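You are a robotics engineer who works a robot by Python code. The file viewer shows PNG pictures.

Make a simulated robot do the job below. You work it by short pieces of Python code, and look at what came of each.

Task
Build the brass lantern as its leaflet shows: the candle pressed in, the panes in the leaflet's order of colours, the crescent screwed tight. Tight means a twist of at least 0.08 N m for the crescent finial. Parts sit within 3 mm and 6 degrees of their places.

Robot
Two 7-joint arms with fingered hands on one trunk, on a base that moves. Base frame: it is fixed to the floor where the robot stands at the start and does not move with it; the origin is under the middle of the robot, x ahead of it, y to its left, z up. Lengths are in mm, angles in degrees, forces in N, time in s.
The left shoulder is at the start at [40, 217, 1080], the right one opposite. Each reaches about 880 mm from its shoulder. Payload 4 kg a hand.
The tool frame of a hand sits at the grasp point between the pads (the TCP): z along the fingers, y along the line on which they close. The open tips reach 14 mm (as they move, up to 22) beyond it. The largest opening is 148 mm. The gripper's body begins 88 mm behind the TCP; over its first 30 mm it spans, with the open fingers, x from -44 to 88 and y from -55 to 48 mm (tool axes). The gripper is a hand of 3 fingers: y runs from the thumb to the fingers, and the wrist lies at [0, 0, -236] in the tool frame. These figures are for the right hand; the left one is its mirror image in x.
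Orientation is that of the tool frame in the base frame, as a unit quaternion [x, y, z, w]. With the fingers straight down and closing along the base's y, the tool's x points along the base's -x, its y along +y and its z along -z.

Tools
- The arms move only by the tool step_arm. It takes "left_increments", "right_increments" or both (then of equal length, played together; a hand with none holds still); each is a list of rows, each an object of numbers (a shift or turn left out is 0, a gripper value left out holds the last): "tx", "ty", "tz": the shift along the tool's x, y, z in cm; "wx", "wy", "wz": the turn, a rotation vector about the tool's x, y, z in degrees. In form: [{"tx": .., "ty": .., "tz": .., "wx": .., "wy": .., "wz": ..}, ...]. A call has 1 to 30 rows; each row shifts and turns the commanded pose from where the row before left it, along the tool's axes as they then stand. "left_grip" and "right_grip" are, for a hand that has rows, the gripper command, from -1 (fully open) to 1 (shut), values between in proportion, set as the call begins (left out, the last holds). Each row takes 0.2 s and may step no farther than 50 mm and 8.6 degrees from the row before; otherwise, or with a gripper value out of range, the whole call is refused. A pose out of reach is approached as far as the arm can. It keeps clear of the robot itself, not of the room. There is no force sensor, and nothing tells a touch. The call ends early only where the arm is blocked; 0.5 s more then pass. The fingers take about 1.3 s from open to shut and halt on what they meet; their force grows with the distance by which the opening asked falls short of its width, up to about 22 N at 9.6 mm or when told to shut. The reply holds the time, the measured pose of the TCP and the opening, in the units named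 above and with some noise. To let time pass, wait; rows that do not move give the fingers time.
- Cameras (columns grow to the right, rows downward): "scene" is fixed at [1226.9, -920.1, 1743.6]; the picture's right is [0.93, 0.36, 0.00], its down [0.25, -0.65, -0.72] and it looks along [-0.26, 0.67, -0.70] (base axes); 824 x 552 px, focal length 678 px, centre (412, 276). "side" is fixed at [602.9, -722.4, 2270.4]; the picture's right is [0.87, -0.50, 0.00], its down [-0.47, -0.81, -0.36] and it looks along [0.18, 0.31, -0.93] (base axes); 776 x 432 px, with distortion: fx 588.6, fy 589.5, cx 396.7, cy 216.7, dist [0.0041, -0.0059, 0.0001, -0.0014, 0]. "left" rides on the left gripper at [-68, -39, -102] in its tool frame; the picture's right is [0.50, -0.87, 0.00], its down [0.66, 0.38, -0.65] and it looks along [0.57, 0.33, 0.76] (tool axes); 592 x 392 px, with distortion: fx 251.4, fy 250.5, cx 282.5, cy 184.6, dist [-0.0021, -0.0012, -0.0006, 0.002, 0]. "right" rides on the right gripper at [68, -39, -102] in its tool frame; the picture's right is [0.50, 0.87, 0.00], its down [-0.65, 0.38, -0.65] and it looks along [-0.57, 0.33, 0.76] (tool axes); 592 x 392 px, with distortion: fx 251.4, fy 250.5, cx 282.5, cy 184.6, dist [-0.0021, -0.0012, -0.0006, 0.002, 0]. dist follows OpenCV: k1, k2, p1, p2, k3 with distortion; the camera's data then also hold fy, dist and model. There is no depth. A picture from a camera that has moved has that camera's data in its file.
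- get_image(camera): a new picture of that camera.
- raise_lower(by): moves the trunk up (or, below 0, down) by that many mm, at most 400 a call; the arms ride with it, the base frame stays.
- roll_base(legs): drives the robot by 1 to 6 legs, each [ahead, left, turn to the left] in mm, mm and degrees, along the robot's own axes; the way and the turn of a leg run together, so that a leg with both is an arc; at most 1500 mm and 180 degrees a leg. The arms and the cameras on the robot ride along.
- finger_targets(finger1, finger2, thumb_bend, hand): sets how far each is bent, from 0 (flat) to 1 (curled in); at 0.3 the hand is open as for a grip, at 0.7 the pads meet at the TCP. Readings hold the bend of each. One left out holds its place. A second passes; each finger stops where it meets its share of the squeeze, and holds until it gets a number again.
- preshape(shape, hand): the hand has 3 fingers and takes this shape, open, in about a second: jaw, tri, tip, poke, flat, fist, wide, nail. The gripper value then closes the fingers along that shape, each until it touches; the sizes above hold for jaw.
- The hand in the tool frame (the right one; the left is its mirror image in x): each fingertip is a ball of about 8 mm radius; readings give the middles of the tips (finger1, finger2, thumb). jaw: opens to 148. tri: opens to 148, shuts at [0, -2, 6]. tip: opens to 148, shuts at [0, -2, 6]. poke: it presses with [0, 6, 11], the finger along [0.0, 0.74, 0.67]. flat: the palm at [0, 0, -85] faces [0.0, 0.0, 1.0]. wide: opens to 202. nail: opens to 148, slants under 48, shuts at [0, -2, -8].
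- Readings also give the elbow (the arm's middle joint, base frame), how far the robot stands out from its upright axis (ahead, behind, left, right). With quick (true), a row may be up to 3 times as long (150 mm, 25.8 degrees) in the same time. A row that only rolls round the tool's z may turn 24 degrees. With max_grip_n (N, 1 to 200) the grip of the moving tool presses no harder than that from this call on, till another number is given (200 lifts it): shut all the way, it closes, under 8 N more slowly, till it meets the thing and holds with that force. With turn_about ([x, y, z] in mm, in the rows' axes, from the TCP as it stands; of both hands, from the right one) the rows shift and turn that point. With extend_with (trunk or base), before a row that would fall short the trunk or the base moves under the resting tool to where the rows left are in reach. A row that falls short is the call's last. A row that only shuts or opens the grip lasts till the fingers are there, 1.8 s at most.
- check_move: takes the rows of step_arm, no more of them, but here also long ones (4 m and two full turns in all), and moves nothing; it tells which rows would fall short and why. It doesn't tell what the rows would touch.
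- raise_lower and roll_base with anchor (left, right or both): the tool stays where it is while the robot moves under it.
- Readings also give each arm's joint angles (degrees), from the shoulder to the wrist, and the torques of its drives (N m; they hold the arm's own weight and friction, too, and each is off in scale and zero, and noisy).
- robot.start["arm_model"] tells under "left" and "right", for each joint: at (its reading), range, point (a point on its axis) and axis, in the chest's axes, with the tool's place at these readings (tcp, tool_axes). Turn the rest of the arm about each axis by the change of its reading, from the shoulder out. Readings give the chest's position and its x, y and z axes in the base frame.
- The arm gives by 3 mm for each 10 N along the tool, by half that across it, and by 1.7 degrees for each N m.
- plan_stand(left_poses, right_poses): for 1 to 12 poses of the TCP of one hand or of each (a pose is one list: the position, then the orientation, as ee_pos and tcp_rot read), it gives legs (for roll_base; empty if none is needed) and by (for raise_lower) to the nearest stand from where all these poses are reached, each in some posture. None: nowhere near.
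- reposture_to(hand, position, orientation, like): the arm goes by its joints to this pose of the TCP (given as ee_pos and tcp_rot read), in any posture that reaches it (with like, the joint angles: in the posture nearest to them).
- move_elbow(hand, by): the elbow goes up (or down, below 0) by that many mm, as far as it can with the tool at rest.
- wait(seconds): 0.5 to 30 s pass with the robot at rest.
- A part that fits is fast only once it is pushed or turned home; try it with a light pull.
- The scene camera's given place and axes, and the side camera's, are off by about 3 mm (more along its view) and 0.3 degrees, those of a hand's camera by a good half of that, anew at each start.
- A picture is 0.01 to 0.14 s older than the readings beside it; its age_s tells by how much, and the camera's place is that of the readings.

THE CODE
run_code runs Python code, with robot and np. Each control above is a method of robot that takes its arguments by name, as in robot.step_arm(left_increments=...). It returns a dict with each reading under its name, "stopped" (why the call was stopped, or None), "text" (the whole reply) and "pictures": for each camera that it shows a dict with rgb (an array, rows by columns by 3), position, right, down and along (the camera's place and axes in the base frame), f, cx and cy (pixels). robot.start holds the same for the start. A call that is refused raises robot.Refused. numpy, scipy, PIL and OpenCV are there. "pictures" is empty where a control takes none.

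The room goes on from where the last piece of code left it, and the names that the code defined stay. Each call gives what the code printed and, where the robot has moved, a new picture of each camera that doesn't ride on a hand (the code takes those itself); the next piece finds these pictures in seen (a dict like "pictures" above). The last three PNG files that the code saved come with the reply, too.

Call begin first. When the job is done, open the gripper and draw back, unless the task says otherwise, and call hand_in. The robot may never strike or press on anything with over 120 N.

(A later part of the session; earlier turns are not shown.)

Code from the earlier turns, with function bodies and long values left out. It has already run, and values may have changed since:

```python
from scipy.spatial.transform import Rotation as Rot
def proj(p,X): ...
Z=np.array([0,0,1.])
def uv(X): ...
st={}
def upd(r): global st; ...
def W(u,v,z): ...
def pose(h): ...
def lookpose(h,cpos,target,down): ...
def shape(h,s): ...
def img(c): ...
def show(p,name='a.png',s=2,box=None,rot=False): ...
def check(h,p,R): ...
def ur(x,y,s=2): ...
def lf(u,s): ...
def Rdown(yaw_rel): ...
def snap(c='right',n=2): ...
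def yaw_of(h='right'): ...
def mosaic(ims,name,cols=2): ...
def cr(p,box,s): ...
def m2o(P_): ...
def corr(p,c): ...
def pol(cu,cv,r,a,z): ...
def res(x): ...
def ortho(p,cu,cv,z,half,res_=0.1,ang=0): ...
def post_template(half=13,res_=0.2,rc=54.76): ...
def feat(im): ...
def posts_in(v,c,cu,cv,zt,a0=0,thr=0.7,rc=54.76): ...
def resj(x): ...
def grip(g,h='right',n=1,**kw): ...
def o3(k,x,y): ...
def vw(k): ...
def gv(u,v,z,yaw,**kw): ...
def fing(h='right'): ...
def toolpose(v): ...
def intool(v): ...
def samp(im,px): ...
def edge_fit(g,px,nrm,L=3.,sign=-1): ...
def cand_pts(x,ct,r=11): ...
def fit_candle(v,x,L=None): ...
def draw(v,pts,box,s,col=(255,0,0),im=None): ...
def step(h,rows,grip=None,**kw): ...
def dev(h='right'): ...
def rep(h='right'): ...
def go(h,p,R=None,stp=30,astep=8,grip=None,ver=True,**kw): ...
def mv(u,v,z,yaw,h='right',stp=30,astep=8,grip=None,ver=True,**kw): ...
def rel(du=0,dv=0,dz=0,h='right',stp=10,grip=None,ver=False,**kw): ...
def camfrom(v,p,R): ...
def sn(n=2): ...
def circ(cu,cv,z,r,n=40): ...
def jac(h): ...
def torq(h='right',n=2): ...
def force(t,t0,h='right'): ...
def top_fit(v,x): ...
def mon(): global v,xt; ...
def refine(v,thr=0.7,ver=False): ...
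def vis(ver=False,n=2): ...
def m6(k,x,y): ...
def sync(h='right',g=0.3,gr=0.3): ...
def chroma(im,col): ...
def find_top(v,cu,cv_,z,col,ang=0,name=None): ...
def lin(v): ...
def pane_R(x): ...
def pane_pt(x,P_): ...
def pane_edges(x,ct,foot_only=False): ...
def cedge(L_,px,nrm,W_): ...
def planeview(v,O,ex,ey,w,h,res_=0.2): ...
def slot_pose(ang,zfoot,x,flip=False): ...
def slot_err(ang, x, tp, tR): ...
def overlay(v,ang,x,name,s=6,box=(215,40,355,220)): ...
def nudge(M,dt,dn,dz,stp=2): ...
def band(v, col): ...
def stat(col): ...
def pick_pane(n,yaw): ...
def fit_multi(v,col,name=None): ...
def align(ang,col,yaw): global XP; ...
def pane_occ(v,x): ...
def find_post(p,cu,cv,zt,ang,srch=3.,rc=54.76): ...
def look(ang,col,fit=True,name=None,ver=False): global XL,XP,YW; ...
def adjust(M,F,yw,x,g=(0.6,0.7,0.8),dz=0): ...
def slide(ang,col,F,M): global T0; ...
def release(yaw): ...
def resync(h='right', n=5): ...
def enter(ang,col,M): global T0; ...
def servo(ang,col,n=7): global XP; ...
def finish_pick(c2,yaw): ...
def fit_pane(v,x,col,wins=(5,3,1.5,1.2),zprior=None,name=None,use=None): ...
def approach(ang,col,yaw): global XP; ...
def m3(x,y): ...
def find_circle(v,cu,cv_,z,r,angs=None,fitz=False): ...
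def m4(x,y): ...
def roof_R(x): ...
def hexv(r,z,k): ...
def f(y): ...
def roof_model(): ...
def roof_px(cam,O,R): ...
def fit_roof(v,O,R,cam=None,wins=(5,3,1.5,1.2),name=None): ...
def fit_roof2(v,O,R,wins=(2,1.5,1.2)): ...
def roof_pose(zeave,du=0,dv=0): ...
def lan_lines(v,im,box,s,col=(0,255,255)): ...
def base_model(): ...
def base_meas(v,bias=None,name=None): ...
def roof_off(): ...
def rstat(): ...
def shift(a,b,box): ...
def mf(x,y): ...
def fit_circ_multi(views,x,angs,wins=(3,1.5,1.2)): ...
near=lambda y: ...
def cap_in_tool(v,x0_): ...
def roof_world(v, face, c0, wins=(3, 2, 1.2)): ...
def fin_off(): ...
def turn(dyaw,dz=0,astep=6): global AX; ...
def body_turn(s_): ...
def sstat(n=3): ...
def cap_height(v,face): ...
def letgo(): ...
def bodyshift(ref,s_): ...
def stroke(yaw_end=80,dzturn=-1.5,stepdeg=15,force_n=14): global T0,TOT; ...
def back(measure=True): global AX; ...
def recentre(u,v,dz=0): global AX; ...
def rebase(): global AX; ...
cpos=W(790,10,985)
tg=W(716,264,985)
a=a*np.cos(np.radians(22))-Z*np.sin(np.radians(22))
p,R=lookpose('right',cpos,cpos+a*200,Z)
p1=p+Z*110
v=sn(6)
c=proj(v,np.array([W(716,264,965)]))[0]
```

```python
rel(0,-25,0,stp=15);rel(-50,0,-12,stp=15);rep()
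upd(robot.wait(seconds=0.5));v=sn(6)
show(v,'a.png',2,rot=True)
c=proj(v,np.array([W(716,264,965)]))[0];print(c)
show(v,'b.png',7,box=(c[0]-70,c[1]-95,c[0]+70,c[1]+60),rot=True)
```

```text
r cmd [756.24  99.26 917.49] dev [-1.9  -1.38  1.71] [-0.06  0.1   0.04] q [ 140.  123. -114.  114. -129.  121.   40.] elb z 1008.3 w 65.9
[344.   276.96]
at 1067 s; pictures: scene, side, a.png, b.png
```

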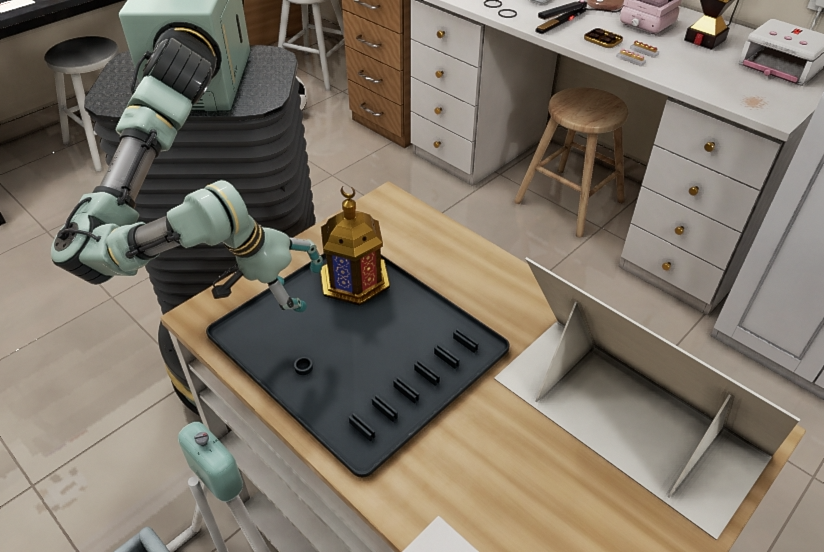

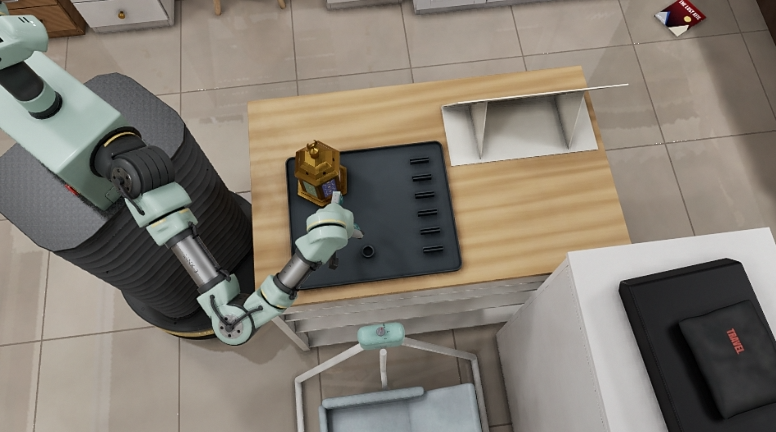

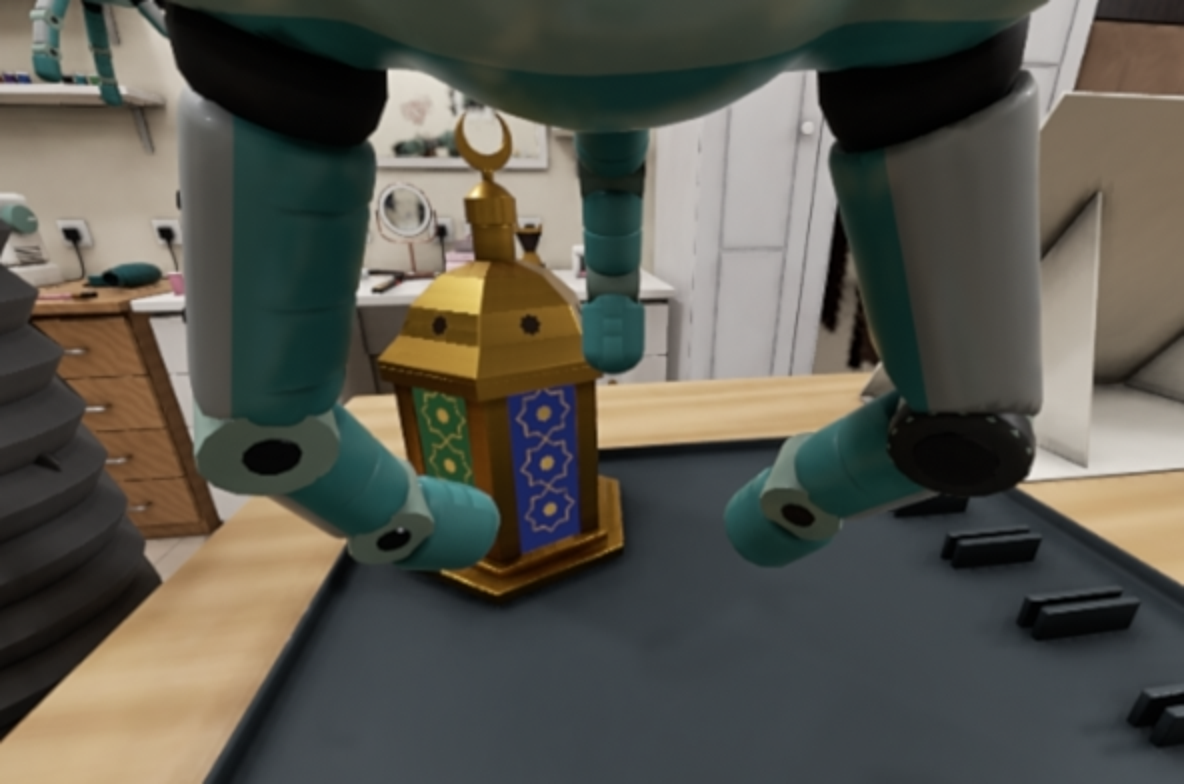

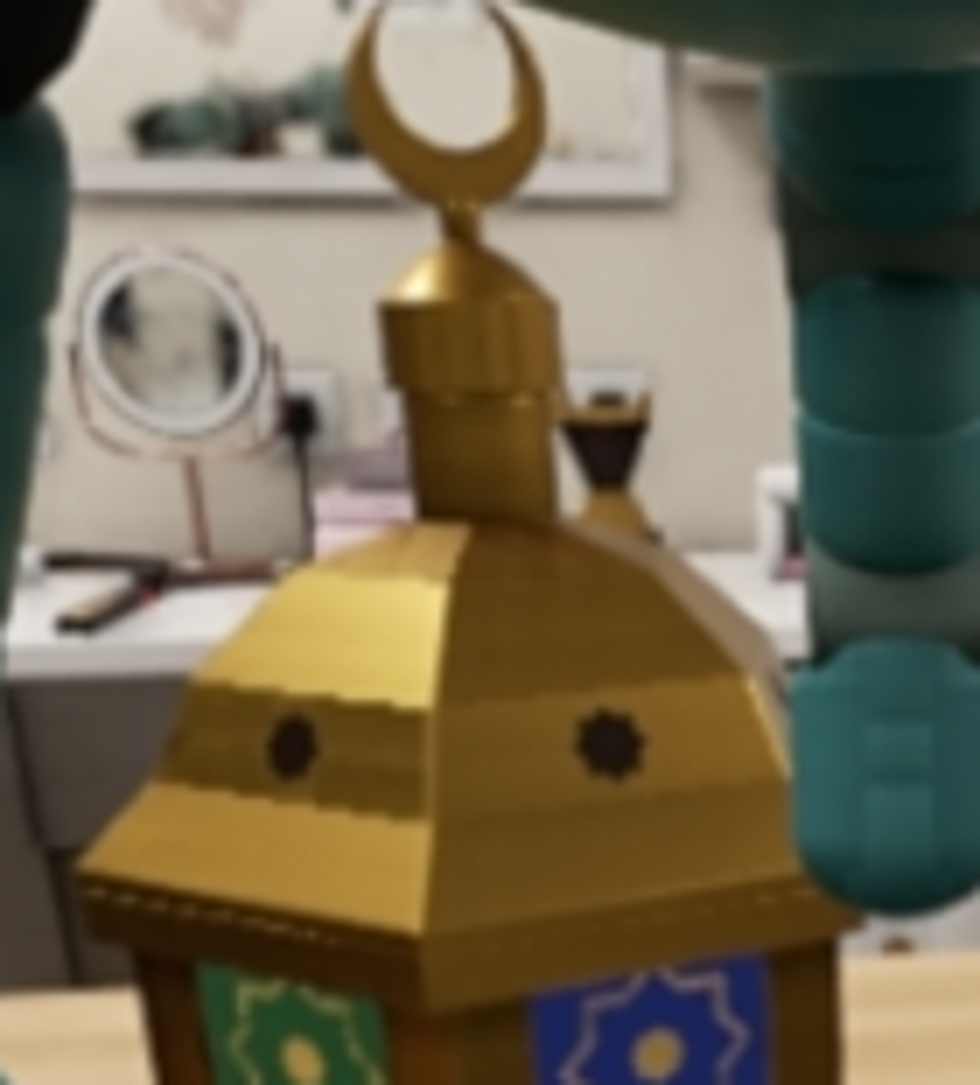

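```python
rel(45,-20,30,stp=15);rel(0,0,130,stp=20);rep()
grip(-1,max_grip_n=200);upd(robot.wait(seconds=2));fing();rep()
print('left',uv(pose('left')[0]),st['left_width'])
s=snap('scene',4);s2=snap('side',4)
mosaic([cr(s,(290,170,420,320),6),cr(s2,(270,120,370,235),7.8)],'a.png',2)
```

```text
r cmd [ 801.24   79.26 1077.49] dev [ 0.35 -0.73 -1.49] [-0.06  0.1   0.04] q [ 132.  105.  -90.   97. -132.  143.   28.] elb z 1110.8 w 65.9
w 146.1 [[71.1, 41.1, 6.8], [-71.3, 40.6, 5.5], [-0.5, -81.5, 6.5]] [0.3, 0.3, 0.31] at [ 801.76   78.38 1075.9 ]
r cmd [ 801.24   79.26 1077.49] dev [ 0.52 -0.87 -1.59] [-0.11  0.34  0.1 ] q [ 132.  105.  -90.   97. -132.  143.   28.] elb z 1110.8 w 146.1
left [ 244.21  765.94 1118.8 ] 147.9
at 1073 s; pictures: scene, side, a.png
```

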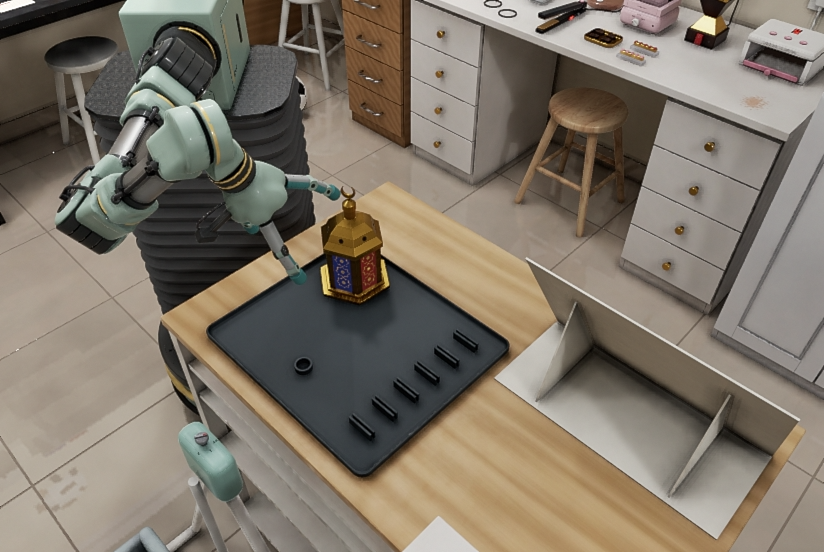

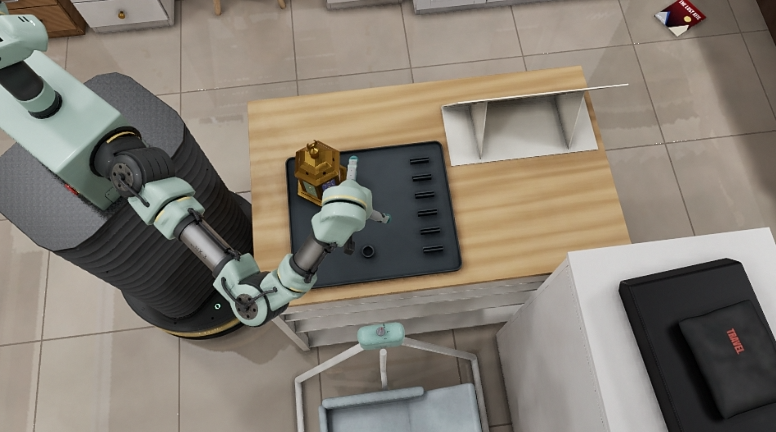

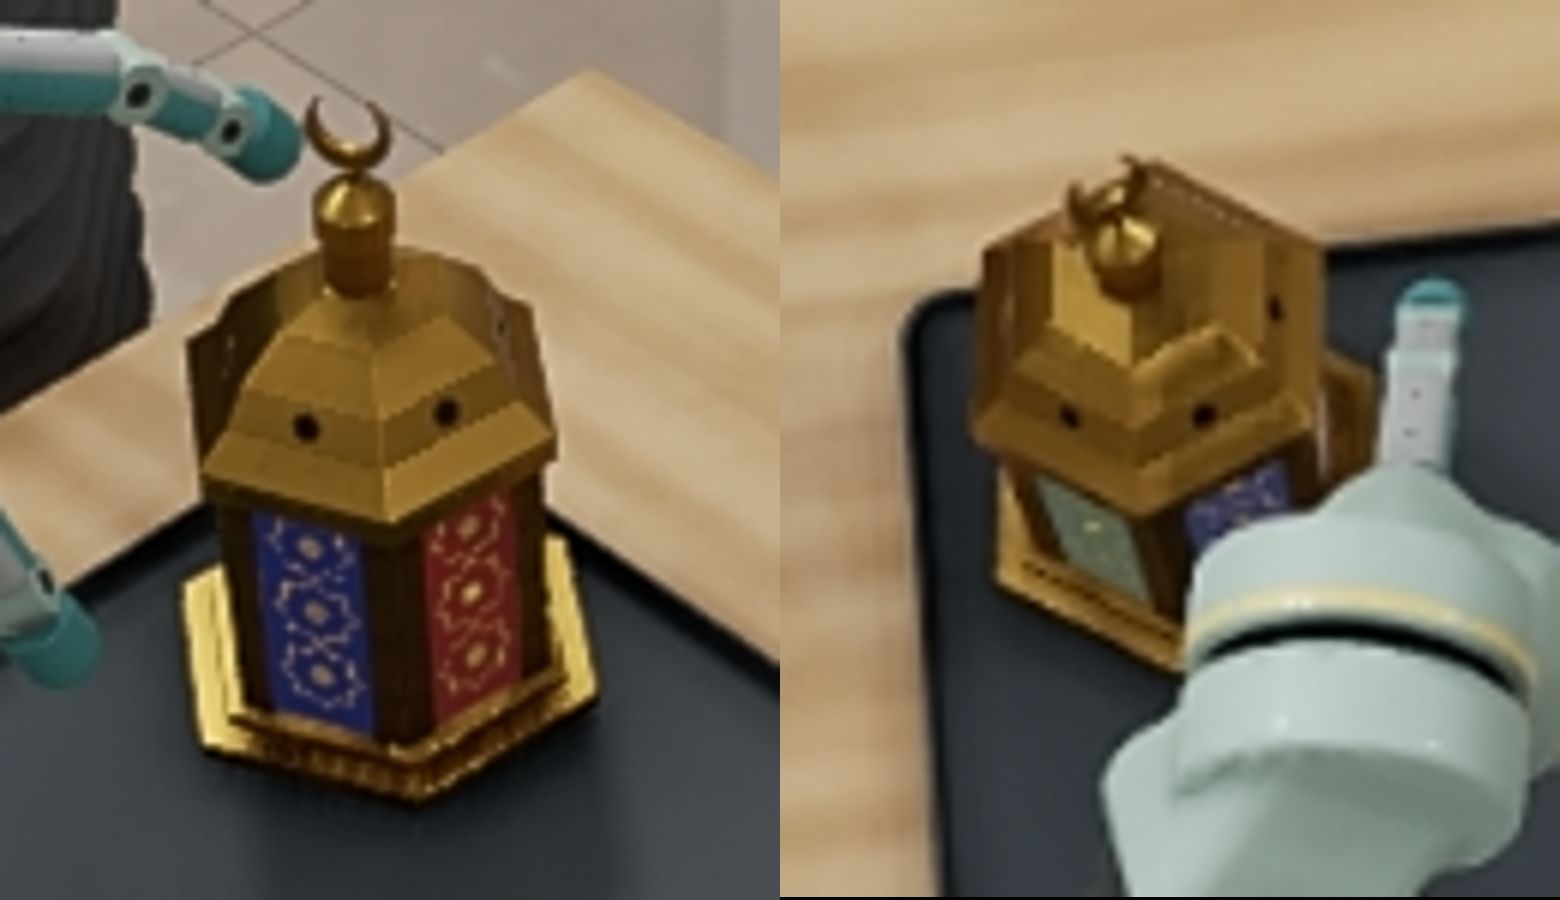

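Request:
hand_in()

```text
Handed in.
```

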